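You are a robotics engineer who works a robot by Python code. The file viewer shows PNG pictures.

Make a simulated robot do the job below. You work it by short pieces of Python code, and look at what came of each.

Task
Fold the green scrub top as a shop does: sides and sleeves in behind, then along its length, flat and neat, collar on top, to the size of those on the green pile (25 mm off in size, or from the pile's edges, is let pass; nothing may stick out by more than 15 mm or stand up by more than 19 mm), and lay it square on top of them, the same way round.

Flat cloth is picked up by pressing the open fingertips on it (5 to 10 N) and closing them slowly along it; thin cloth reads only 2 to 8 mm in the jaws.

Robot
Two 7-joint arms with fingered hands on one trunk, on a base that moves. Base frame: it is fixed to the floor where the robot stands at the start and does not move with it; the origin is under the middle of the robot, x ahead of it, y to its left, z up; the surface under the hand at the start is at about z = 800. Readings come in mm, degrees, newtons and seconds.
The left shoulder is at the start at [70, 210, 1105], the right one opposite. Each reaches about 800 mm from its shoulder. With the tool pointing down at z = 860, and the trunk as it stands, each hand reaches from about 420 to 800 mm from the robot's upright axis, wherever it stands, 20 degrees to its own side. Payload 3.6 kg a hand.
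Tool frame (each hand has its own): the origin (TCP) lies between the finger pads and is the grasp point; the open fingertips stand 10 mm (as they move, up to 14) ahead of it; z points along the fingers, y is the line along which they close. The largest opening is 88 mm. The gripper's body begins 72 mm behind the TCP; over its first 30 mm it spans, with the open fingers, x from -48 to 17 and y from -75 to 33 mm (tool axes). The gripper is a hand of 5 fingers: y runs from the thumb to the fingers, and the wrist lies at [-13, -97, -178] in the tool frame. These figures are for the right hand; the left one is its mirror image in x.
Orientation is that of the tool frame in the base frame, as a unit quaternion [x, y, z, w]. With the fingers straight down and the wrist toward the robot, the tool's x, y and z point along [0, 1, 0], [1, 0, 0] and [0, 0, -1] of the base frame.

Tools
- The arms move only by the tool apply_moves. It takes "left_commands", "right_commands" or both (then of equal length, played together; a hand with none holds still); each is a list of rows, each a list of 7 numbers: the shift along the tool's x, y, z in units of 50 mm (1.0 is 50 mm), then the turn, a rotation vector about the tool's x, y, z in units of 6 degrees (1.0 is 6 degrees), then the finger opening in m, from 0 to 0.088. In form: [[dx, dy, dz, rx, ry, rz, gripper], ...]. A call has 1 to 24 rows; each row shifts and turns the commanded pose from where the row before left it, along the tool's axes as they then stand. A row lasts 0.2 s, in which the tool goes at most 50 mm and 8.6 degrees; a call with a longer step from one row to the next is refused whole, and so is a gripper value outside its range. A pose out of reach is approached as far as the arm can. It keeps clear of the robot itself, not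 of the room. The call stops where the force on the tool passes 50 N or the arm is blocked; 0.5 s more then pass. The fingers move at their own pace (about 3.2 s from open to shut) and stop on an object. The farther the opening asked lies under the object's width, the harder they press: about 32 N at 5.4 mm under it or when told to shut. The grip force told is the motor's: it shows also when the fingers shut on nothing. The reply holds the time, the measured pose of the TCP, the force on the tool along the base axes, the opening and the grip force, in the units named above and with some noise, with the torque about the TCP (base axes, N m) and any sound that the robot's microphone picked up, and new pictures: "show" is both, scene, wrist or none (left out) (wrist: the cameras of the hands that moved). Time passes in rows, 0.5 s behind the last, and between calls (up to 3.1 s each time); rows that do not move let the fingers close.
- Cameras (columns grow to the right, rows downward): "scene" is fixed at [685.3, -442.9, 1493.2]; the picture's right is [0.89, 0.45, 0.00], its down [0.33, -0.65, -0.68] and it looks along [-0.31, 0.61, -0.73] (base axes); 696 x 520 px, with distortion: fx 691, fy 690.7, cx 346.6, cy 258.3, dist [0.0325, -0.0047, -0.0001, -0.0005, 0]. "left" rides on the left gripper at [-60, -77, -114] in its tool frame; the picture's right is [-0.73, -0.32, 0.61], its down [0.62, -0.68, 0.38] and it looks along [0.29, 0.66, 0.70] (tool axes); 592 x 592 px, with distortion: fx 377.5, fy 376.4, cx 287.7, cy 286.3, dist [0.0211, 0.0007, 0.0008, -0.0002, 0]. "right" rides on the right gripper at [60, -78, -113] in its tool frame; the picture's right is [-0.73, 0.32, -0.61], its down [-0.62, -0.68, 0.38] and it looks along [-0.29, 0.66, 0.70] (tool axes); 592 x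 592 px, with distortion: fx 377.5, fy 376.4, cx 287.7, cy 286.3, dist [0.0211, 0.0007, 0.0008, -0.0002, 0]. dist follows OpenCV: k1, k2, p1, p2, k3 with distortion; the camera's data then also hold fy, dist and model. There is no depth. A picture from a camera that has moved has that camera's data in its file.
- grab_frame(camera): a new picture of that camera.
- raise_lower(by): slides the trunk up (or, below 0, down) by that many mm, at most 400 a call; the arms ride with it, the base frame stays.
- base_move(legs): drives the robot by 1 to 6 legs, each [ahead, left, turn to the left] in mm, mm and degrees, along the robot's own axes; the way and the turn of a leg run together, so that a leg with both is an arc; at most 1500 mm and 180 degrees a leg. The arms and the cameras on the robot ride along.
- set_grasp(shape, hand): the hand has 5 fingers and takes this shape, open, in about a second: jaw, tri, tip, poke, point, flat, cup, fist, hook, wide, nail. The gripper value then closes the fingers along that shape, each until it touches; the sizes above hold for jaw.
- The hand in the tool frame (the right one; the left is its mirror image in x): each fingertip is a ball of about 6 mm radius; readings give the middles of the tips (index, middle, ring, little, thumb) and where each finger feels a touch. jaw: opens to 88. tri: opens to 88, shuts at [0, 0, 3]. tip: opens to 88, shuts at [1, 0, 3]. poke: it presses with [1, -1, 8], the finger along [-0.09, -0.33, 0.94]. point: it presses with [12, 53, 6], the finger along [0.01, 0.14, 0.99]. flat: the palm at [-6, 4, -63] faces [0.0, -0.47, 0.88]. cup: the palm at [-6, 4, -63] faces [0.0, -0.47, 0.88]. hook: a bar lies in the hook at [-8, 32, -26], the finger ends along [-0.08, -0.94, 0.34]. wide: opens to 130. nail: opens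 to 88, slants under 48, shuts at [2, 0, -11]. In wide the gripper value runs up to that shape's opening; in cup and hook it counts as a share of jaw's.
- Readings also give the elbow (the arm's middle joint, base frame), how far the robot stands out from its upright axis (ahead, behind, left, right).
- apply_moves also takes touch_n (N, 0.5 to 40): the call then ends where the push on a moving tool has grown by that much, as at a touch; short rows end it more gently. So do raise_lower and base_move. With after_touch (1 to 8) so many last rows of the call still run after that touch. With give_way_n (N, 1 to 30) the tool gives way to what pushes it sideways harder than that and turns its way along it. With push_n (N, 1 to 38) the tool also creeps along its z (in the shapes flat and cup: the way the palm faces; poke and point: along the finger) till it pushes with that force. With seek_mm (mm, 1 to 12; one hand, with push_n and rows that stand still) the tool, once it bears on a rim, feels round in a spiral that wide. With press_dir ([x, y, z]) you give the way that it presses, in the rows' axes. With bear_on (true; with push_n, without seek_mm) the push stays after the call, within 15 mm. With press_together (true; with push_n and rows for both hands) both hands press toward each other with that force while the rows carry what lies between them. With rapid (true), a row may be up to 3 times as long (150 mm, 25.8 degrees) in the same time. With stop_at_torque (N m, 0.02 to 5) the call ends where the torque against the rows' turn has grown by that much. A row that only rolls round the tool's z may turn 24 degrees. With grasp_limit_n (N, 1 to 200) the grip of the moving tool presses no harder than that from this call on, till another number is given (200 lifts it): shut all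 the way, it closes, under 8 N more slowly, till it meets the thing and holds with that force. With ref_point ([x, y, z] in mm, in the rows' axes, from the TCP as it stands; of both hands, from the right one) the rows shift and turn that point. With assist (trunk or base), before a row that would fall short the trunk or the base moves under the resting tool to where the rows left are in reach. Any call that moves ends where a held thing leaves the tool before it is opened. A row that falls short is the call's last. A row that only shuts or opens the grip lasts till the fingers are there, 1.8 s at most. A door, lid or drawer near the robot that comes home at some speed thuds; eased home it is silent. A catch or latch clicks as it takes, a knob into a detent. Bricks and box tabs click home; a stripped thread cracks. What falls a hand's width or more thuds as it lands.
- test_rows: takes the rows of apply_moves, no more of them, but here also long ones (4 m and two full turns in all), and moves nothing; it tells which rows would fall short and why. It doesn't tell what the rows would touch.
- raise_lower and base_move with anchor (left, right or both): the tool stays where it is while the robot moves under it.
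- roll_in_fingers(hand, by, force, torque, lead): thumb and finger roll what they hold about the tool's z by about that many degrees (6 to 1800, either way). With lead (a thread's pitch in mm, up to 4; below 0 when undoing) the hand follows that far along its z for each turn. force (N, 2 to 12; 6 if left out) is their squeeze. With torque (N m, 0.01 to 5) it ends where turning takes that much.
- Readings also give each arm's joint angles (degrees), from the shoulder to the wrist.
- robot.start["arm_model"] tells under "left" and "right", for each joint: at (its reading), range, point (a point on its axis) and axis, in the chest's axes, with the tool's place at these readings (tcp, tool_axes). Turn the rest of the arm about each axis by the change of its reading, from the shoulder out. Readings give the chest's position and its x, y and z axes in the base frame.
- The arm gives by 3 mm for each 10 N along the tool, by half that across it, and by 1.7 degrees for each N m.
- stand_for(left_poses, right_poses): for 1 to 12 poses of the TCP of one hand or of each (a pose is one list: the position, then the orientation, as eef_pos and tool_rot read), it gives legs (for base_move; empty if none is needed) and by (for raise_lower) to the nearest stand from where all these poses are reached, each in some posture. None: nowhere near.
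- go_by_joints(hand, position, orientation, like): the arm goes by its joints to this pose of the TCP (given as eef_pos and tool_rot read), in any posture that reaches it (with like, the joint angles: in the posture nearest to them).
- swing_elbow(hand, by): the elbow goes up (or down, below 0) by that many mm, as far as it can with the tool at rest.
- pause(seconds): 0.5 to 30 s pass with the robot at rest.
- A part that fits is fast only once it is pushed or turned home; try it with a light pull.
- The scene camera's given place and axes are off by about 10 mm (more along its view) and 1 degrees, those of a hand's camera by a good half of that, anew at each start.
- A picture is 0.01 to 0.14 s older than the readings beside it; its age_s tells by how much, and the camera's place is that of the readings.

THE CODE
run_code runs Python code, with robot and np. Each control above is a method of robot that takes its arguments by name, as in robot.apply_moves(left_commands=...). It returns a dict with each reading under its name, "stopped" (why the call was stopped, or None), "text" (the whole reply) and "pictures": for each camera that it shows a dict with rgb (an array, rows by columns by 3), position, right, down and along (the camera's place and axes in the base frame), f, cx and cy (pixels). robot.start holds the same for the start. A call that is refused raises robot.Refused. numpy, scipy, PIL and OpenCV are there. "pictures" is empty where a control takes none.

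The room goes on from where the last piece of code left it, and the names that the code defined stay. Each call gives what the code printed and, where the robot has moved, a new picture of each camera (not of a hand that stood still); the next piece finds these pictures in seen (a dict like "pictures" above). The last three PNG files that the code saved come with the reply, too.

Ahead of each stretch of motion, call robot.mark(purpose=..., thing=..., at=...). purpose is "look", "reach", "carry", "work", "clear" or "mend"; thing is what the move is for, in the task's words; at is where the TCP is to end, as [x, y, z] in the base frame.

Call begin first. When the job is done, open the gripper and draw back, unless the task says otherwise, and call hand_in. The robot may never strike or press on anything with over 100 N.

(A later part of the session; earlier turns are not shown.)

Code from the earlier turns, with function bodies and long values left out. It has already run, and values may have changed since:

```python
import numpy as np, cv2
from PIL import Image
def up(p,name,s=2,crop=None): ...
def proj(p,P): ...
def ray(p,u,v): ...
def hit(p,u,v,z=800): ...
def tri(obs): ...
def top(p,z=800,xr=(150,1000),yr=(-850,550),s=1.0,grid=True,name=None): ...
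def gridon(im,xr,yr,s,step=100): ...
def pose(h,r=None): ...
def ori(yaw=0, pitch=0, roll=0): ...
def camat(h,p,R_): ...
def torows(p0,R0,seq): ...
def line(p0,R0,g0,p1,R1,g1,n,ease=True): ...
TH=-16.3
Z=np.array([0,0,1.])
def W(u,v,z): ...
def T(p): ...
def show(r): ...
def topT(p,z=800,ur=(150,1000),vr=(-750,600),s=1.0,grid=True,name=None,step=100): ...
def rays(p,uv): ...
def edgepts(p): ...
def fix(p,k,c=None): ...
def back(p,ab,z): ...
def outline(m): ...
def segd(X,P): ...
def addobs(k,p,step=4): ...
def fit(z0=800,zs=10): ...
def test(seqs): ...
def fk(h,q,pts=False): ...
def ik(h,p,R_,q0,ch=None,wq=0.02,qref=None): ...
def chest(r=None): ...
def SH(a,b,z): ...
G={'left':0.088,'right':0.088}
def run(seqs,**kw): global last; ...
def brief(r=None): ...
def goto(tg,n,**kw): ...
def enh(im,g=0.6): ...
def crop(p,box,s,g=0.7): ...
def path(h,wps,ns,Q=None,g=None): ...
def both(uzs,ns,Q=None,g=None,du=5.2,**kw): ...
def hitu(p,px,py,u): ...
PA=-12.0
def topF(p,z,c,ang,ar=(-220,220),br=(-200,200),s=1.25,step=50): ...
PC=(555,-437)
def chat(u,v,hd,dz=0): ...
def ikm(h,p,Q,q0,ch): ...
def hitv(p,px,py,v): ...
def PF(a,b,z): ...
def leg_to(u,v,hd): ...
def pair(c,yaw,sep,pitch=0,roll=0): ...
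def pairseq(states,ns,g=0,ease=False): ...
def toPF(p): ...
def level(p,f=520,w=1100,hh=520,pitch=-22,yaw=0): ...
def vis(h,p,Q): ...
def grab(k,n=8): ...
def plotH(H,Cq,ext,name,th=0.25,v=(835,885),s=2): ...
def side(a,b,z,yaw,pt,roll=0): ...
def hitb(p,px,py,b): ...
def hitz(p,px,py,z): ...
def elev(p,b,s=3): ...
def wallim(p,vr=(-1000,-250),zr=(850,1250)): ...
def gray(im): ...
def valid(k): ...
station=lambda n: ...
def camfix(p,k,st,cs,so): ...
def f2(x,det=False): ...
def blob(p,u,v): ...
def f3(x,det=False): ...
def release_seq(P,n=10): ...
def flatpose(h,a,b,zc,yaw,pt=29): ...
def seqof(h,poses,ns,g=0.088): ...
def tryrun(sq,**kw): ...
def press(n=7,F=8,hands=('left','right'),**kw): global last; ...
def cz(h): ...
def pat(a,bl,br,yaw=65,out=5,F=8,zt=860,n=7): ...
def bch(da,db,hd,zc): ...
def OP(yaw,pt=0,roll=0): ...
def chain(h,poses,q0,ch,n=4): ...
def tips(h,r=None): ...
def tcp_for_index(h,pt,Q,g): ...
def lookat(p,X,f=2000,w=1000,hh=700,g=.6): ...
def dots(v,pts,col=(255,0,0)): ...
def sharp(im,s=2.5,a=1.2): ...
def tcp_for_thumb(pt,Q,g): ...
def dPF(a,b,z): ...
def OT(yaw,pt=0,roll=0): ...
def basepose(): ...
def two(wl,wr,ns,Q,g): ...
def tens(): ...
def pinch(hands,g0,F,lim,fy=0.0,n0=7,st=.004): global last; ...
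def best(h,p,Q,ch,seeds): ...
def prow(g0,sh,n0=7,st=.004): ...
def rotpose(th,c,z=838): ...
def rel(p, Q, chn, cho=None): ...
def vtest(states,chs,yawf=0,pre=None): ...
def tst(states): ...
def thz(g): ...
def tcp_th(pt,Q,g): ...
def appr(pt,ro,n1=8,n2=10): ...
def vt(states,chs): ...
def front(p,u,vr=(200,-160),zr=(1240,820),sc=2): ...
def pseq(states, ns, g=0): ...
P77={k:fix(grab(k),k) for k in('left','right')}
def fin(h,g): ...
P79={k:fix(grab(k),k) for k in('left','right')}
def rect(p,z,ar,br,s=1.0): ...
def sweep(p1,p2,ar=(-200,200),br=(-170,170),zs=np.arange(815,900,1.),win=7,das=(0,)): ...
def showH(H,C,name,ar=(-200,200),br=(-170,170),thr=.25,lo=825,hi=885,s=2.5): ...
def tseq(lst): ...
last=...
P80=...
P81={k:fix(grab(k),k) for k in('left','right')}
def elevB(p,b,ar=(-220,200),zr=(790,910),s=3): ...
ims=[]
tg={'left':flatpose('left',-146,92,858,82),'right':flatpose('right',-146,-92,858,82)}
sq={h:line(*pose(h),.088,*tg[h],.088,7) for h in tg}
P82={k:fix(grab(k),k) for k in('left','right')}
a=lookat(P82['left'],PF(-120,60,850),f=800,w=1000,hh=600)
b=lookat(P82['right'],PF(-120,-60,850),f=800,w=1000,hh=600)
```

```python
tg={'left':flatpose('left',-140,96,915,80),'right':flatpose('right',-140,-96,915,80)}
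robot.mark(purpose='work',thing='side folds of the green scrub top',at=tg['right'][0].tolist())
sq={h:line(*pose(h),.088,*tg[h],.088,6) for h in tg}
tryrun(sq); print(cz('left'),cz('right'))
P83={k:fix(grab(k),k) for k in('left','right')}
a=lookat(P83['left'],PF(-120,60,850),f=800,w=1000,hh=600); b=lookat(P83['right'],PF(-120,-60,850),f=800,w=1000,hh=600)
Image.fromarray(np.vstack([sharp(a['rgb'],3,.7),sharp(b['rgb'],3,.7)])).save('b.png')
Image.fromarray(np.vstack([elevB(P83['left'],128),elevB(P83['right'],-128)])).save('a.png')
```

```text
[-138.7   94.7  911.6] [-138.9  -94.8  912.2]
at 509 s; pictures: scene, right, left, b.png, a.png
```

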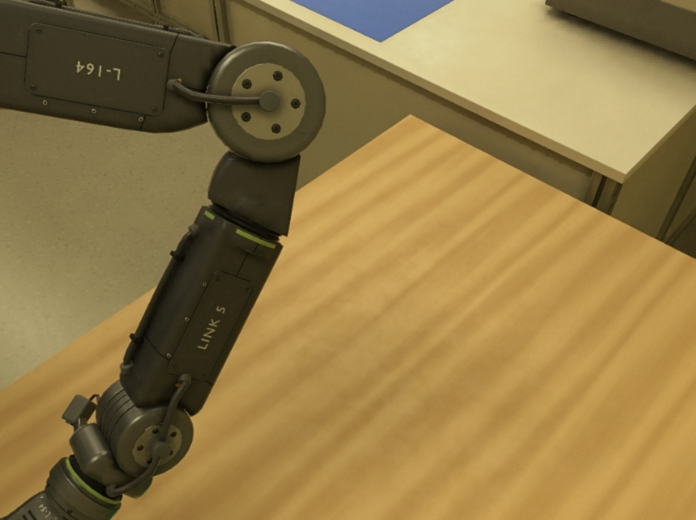

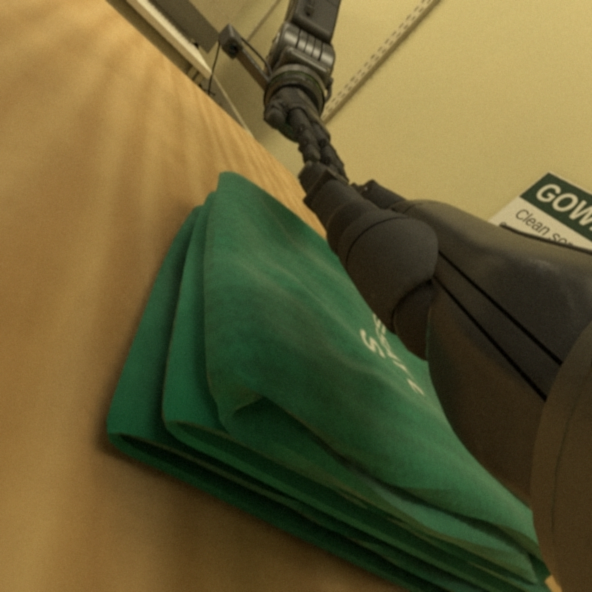

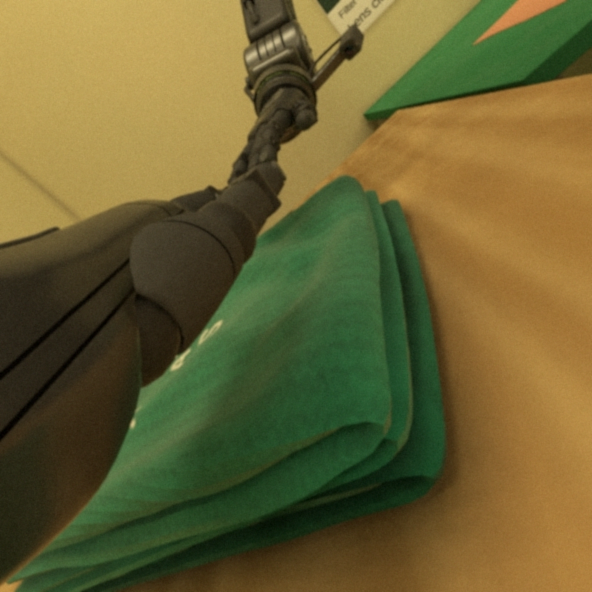

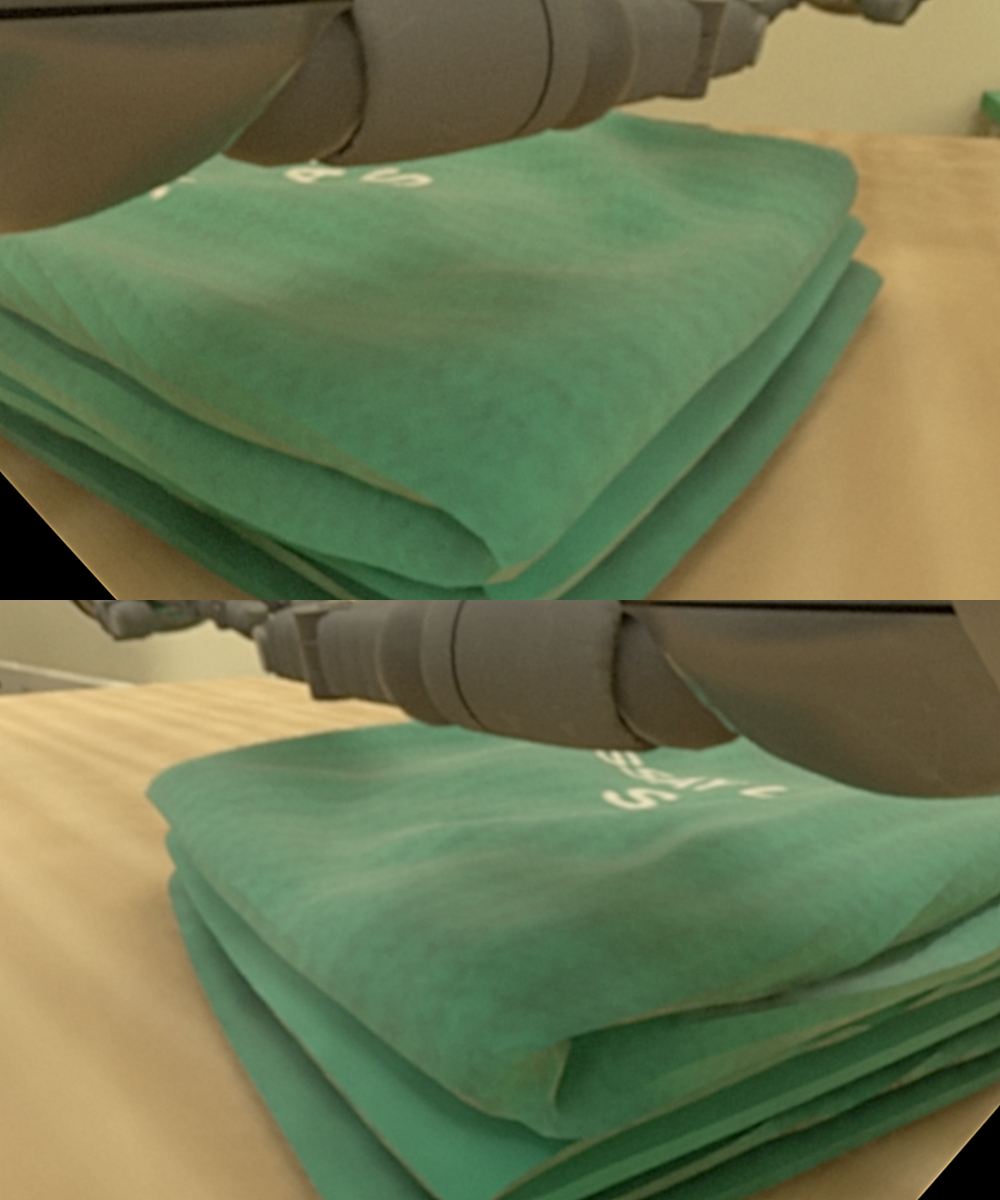

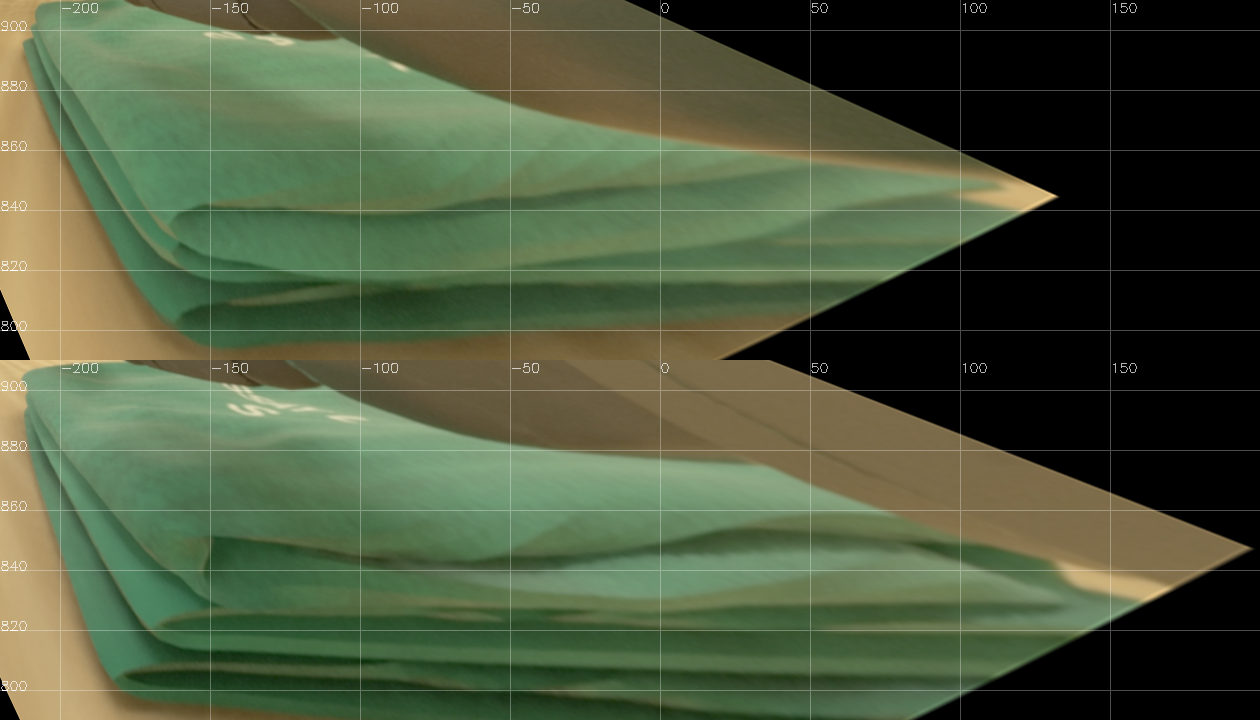

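```python
def pat2(a,bl,br,yaw=75,F=12,n=9,zt=856,zh=897):
    sq={}
    for h,b in(('left',bl),('right',br)):
        c=cz(h); p,Q=pose(h)
        if c[2]<880: sq[h]=seqof(h,[(p+Z*32,Q),flatpose(h,c[0]*.65+a*.35,c[1]*.65+b*.35,zh+3,yaw),flatpose(h,c[0]*.1+a*.9,b,zh,yaw),flatpose(h,a,b,zh-15,yaw),flatpose(h,a,b,zt,yaw)],[3,2,2,2,3])
        else: sq[h]=seqof(h,[flatpose(h,c[0]*.15+a*.85,b,zh+3,yaw),flatpose(h,a,b,zh-12,yaw),flatpose(h,a,b,zt,yaw)],[4,2,3])
    robot.mark(purpose='work',thing='side folds of the green scrub top',at=sq['right'][-1][0].tolist())
    if not tryrun(sq): return False
    press(n,F); print(cz('left'),cz('right'),last['left_contact_force'],last['right_contact_force']); return True
pat2(-82,94,-98) and pat2(-15,90,-100) and pat2(52,86,-100)
```

```text
[-82.8  94.3 846.8] [-83.3 -98.3 848. ] [-2.5, 0.6, 12.2] [-0.4, 0.8, 10.4]
[-13.9  89.6 847. ] [-14.5 -99.8 847.7] [-0.7, -0.8, 13.3] [-0.2, -0.2, 11.8]
[ 52.5  85.7 846.8] [ 52.2 -99.7 847.5] [-1.1, -2.4, 12.7] [0.8, 0.2, 14.0]
at 527 s; pictures: scene, right, left
```

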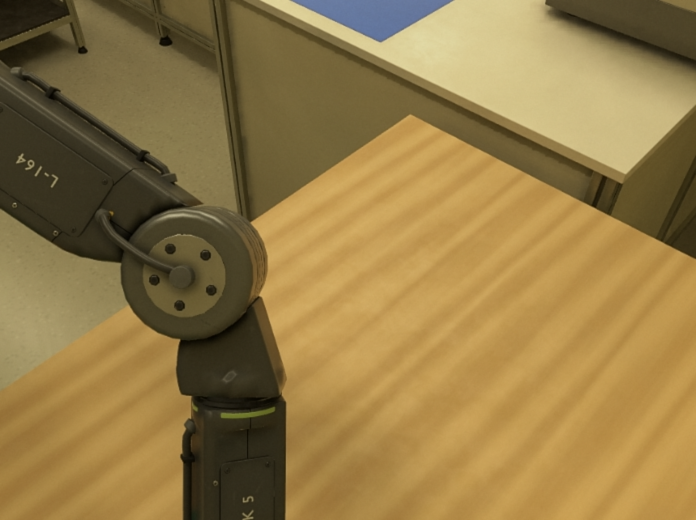

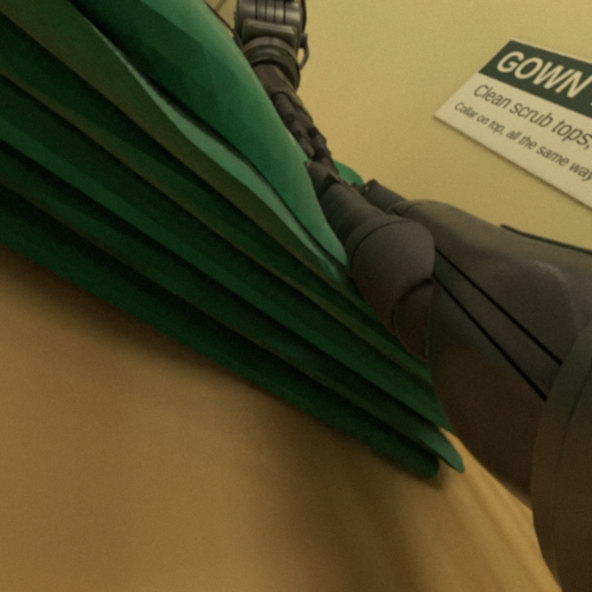

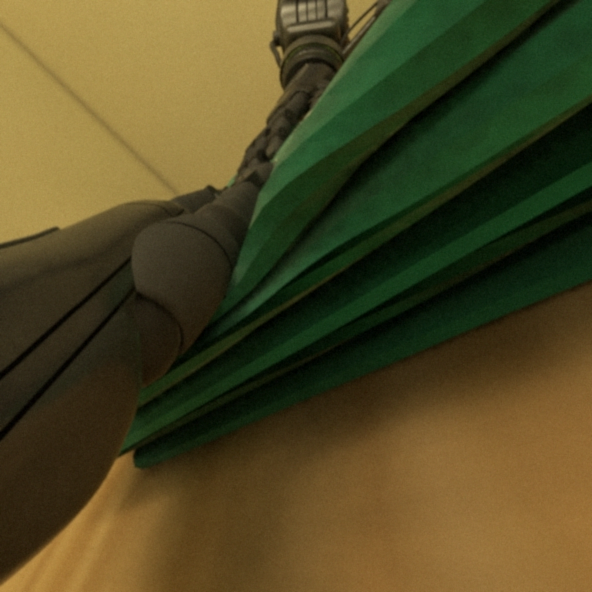

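```python
pat2(120,84,-100,zh=900)
P84={k:fix(grab(k),k) for k in('left','right')}
tg={'left':flatpose('left',105,100,915,75),'right':flatpose('right',105,-112,915,75)}
robot.mark(purpose='clear',thing='folded green scrub top',at=tg['right'][0].tolist())
sq={h:seqof(h,[(pose(h)[0]+Z*35,pose(h)[1]),tg[h]],[3,3]) for h in tg}
tryrun(sq); print(cz('left'),cz('right'))
P85={k:fix(grab(k),k) for k in('left','right')}
a=lookat(P85['left'],PF(60,100,850),f=550,w=1200,hh=500); b=lookat(P85['right'],PF(60,-110,850),f=550,w=1200,hh=500)
Image.fromarray(np.vstack([sharp(a['rgb'],3,.7),sharp(b['rgb'],3,.7)])).save('b.png')
Image.fromarray(np.vstack([elevB(P85['left'],125),elevB(P85['right'],-135)])).save('a.png')
for k in('left','right'): print(k,toPF(P85[k]['position']))
```

```text
[120.3  84.3 846.4] [ 119.8 -100.9  846.9] [-2.4, -1.0, 11.5] [1.1, 0.0, 12.6]
[103.  100.  910.5] [ 104.4 -111.3  910.6]
left [  8.8 214.2 921.8]
right [   5.1 -235.3  921.7]
at 536 s; pictures: scene, right, left, b.png, a.png
```

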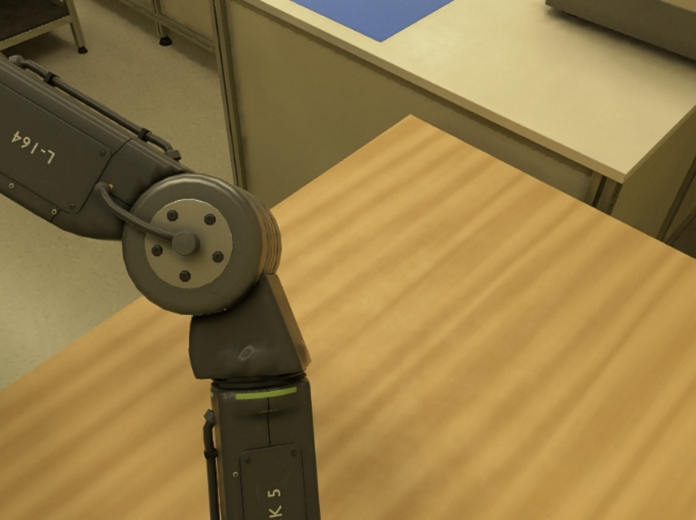

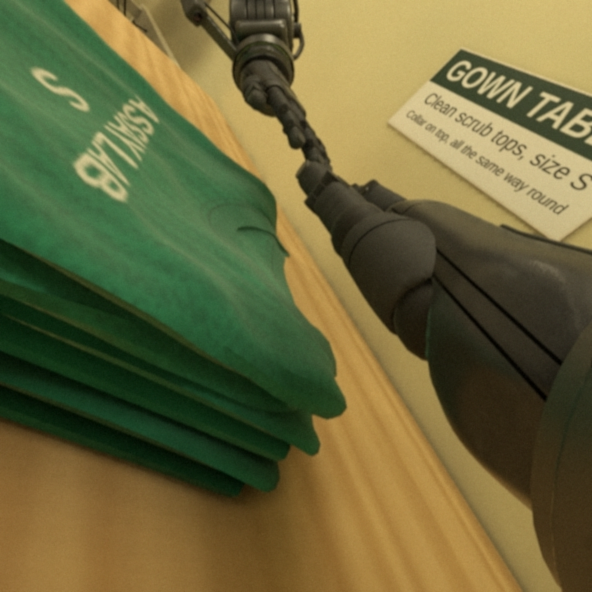

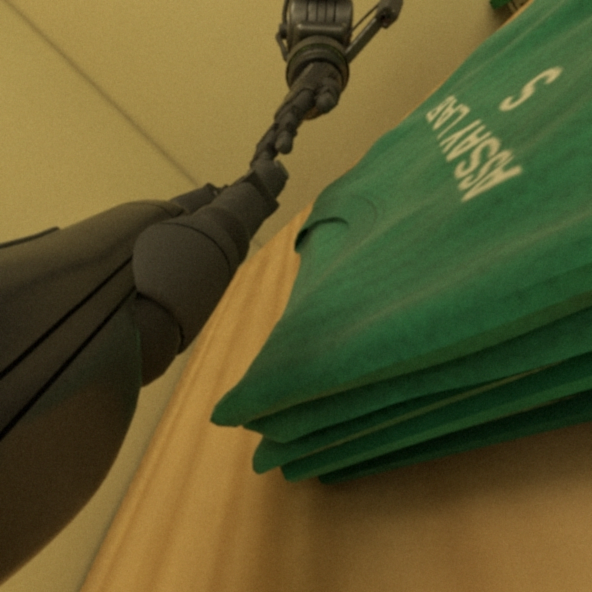

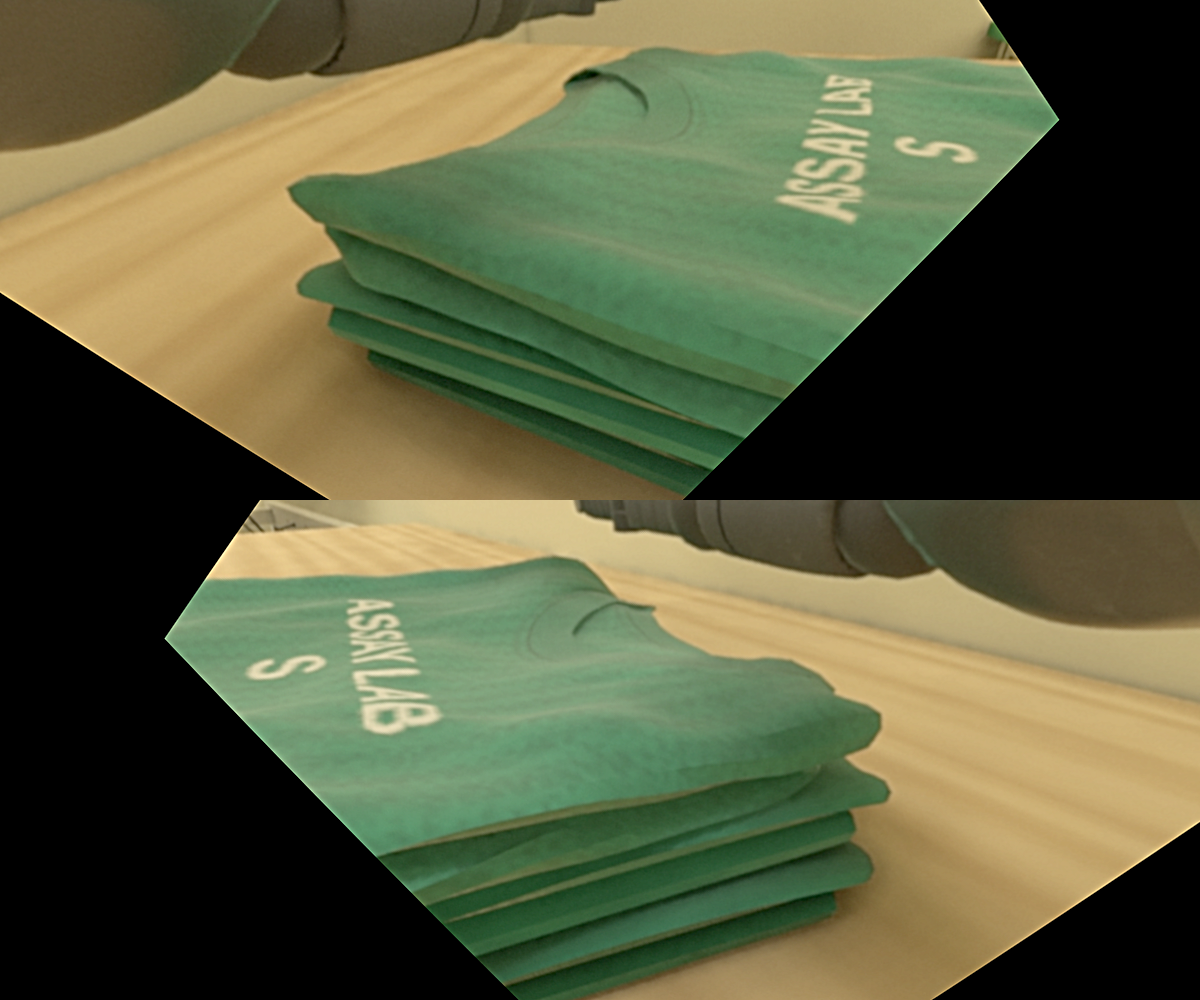

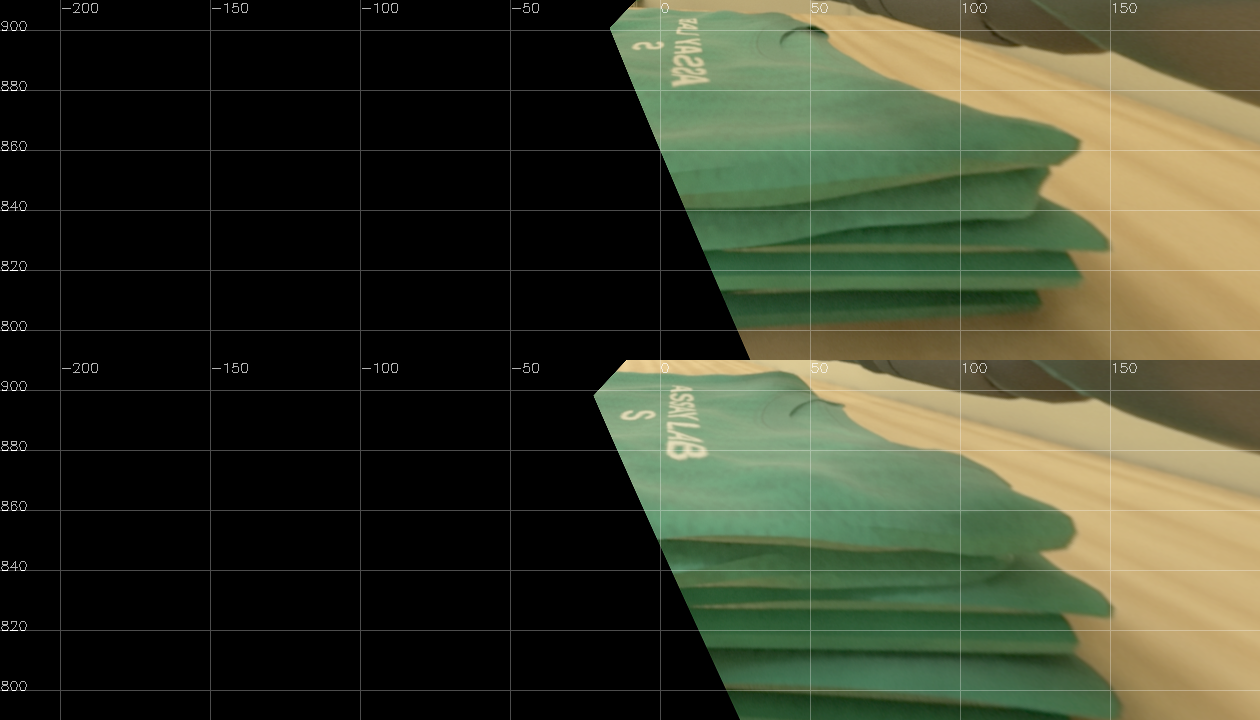

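```python
tg={h:(PF(-45,-5+sg*150,1075),ori(TH+PA,-16,-sg*21)) for h,sg in(('left',1),('right',-1))}
robot.mark(purpose='clear',thing='folded green scrub top',at=tg['right'][0].tolist())
sq={h:line(*pose(h),.088,*tg[h],.088,18) for h in tg}
if tryrun({h:sq[h][:10] for h in sq}):
    P86={k:fix(grab(k,12),k) for k in('left','right')}
    tryrun({h:sq[h][10:] for h in sq})
P87={k:fix(grab(k,12),k) for k in('left','right')}
for P_ in(P86,P87):
    for k in('left','right'): print(k,toPF(P_[k]['position']))
Image.fromarray(np.hstack([enh(P86['left']['rgb']),enh(P86['right']['rgb'])])).save('a.png')
Image.fromarray(np.hstack([enh(topF(P87[k],852,PC,PA,(-240,220),(-200,200),1.7),.7) for k in('left','right')])).save('b.png')
ims=[]
for p1,p2 in((P86['left'],P87['left']),(P87['left'],P87['right']),(P86['right'],P87['right'])):
    H,C=sweep(p1,p2,das=(0,1) if p1 is P87['left'] else (0,),win=5,zs=np.arange(835,895,1.)); ims.append(showH(H,C,None,s=1.8))
Image.fromarray(np.hstack(ims)).save('c.png')
```

```text
left [ -67.9  162.3 1099. ]
right [ -77.6 -176.5 1102.3]
left [ -81.9  133.5 1216.9]
right [ -90.6 -141.4 1223. ]
at 540 s; pictures: scene, right, left, a.png, b.png, c.png
```

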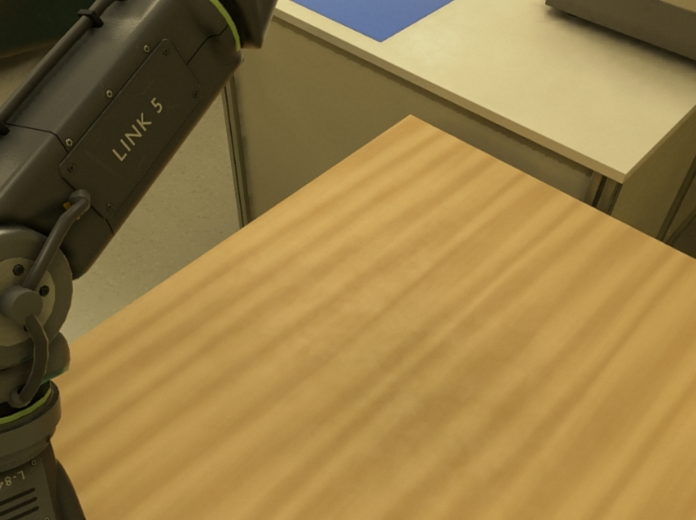

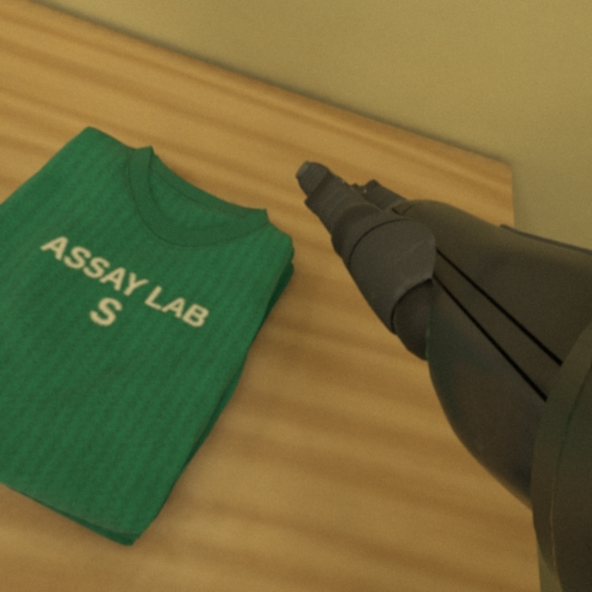

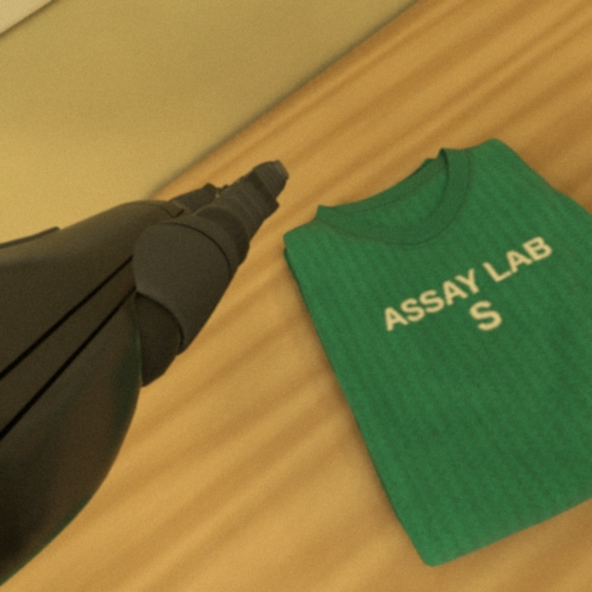

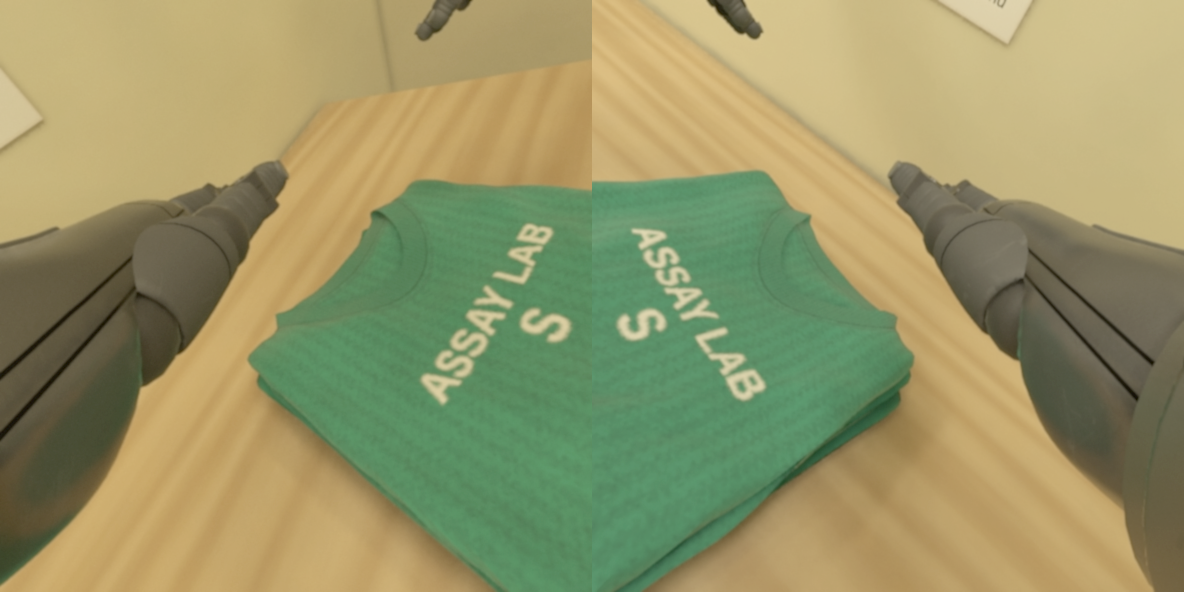

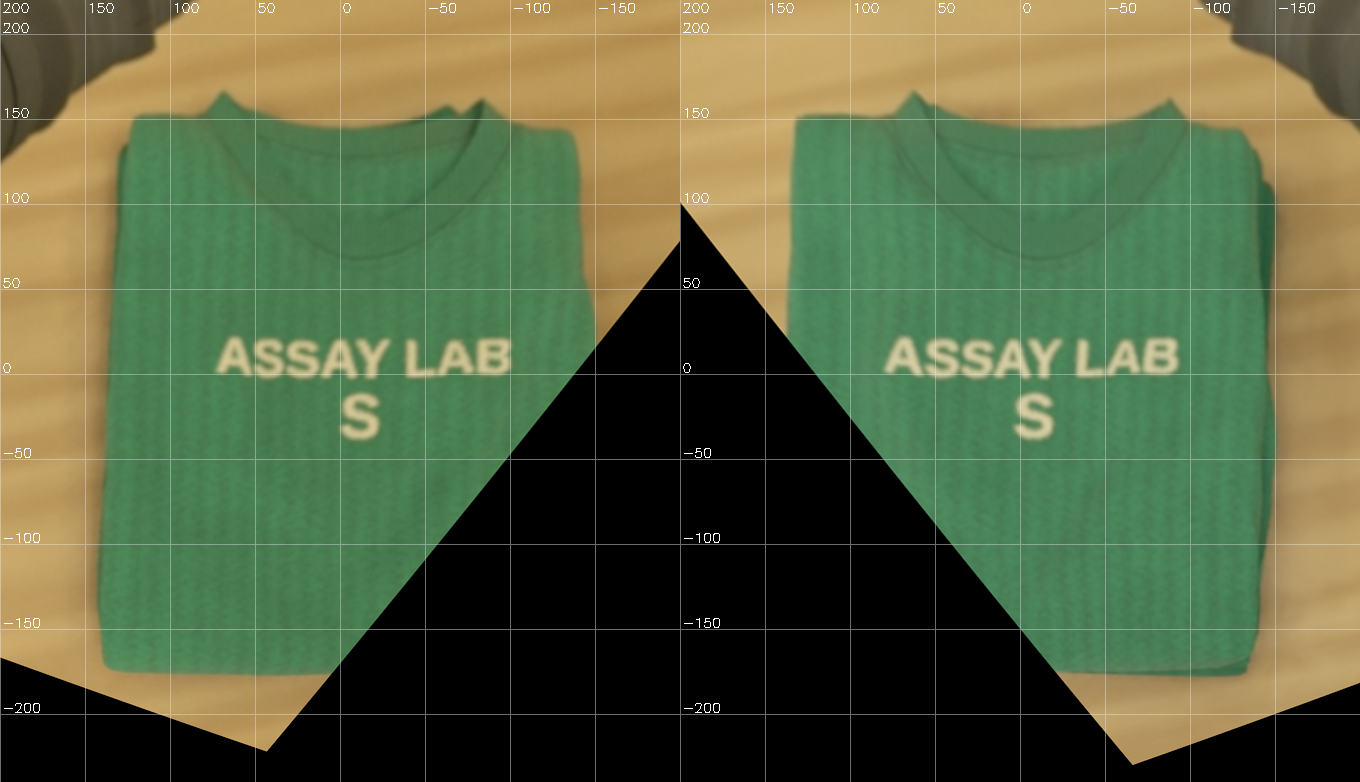

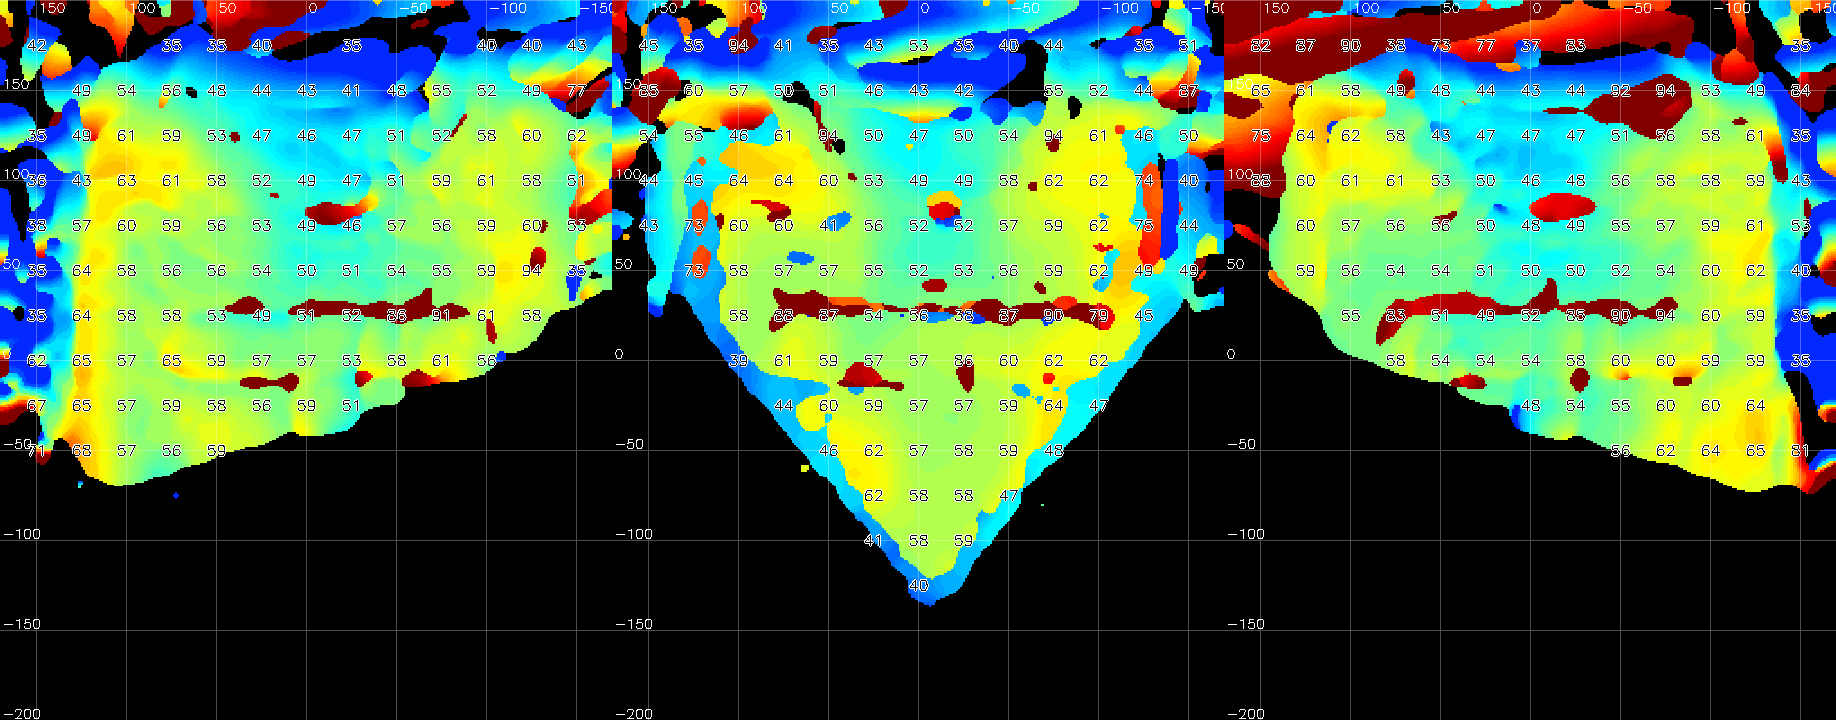

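```python
c=[]
for i in range(0,78):
    Pn=globals().get('P%d'%i)
    if not isinstance(Pn,dict): continue
    for k in('left','right'):
        if k not in Pn: continue
        p=Pn[k]; uv=proj(p,np.array([PF(a,b,835) for a in(-170,0,150) for b in(-135,0,130)]))
        ok=((uv>0)&(uv<592)).all(1).sum(); pos=toPF(p['position'])
        if ok>=5 and pos[2]>1000 and np.hypot(pos[0],pos[1])<520: c.append((i,k)); print(i,k,ok,pos.round())
ims=[]
for i,k in c:
    im=enh(topF(globals()['P%d'%i][k],833,PC,PA,(-220,220),(-180,180),.7,step=100),.7); cv2.putText(im,'%d%s'%(i,k[0]),(100,30),0,.8,(255,0,0),2); ims.append(im)
while len(ims)%7: ims.append(ims[0]*0)
Image.fromarray(np.vstack([np.hstack(ims[j:j+7]) for j in range(0,len(ims),7)])).save('a.png')
```

```text
1 right 7 [-221.  292. 1196.]
4 right 7 [-227.  257. 1189.]
10 right 7 [-252.  245. 1044.]
12 right 7 [-253.  247. 1050.]
18 left 5 [-277.   97. 1113.]
18 right 5 [-279. -104. 1112.]
25 left 8 [-223.  288. 1106.]
25 right 7 [-223. -293. 1106.]
26 left 8 [-223.  286. 1104.]
26 right 7 [-222. -292. 1107.]
27 left 8 [-218.  287. 1103.]
27 right 7 [-226. -297. 1109.]
28 right 6 [-134. -100. 1109.]
35 right 5 [   7.  -23. 1126.]
36 left 5 [   2.  229. 1003.]
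36 right 5 [   7.  -23. 1126.]
41 right 5 [-235.  339. 1065.]
54 right 5 [-266.  371. 1066.]
65 left 5 [ -79.  359. 1030.]
76 left 8 [-243.   73. 1298.]
76 right 8 [-254. -115. 1312.]
77 left 7 [ -52.   88. 1158.]
77 right 8 [ -57. -101. 1171.]
at 540 s; pictures: a.png
```

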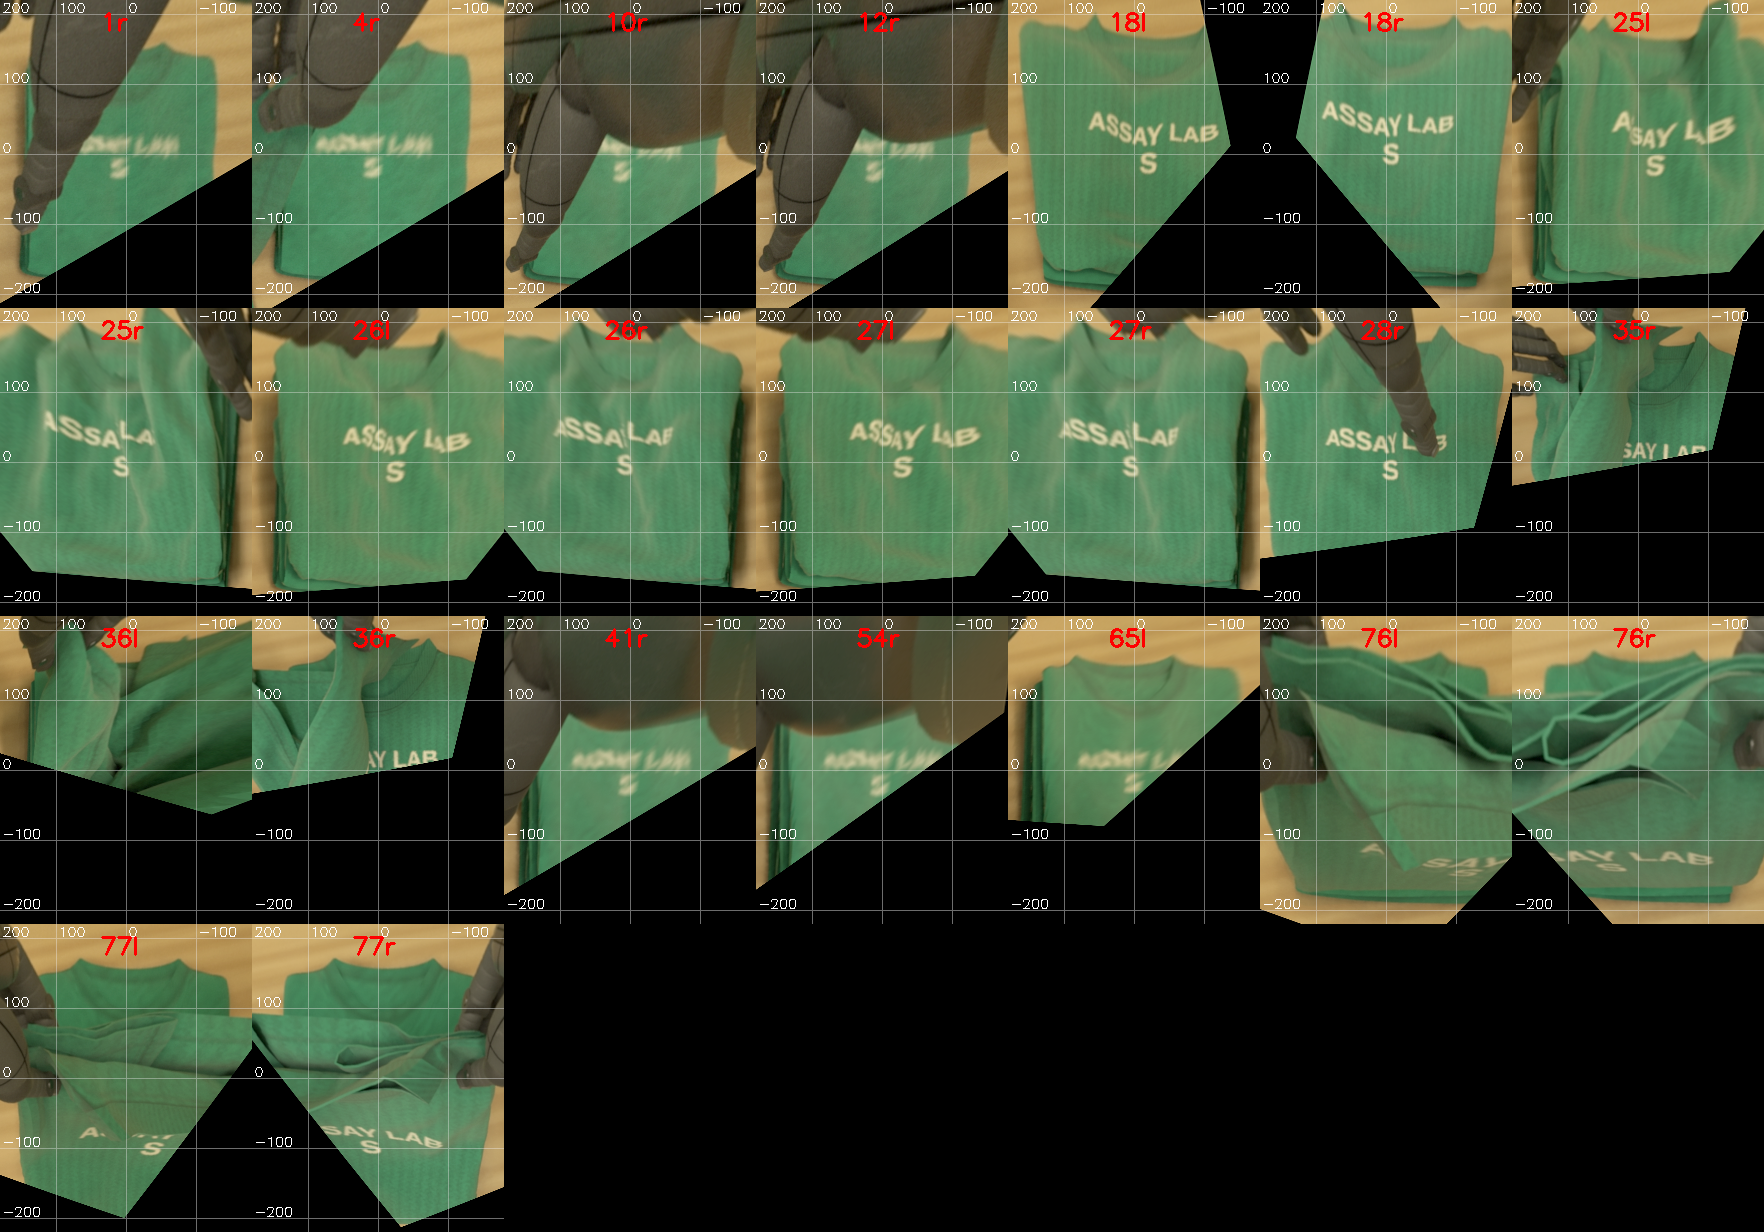

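```python
def strip(p,z,br,s=3,ar=(-200,190)):
    A,B=np.meshgrid(np.arange(ar[1],ar[0],-1/s),np.arange(br[1],br[0],-1/s),indexing='ij')
    uv=np.nan_to_num(proj(p,PF(0,0,z)+A[...,None]*dPF(1,0,0)+B[...,None]*dPF(0,1,0)),nan=-10).astype(np.float32)
    im=sharp(cv2.remap(enh(p['rgb'],.55),uv[...,0],uv[...,1],cv2.INTER_CUBIC),4,.8); o=im.copy()
    for b in range(br[0],br[1],10):
        x=int((br[1]-b)*s); cv2.line(o,(x,0),(x,im.shape[0]),(255,255,255)); 
        if b%20==0: cv2.putText(im,str(b),(x-14,12),0,.42,(255,255,255))
    for a in range(-150,200,50):
        y=int((ar[1]-a)*s); cv2.line(o,(0,y),(im.shape[1],y),(255,255,255)); cv2.putText(im,str(a),(0,y),0,.42,(255,255,255))
    return cv2.addWeighted(im,.8,o,.2,0)
Image.fromarray(np.hstack([strip(P_['right'],z,(-180,-100)) for P_,z in((P87,838),(P86,838),(P79,838),(P80,838),(P83,832),(P85,832))]+[strip(P77['left'],836,(-180,-100))])).save('a.png')
Image.fromarray(np.hstack([strip(P_['left'],z,(90,170)) for P_,z in((P87,838),(P86,838),(P79,838),(P80,838),(P83,832),(P85,832))]+[strip(P77['right'],836,(90,170))])).save('b.png')
```

```text
at 540 s; pictures: a.png, b.png
```

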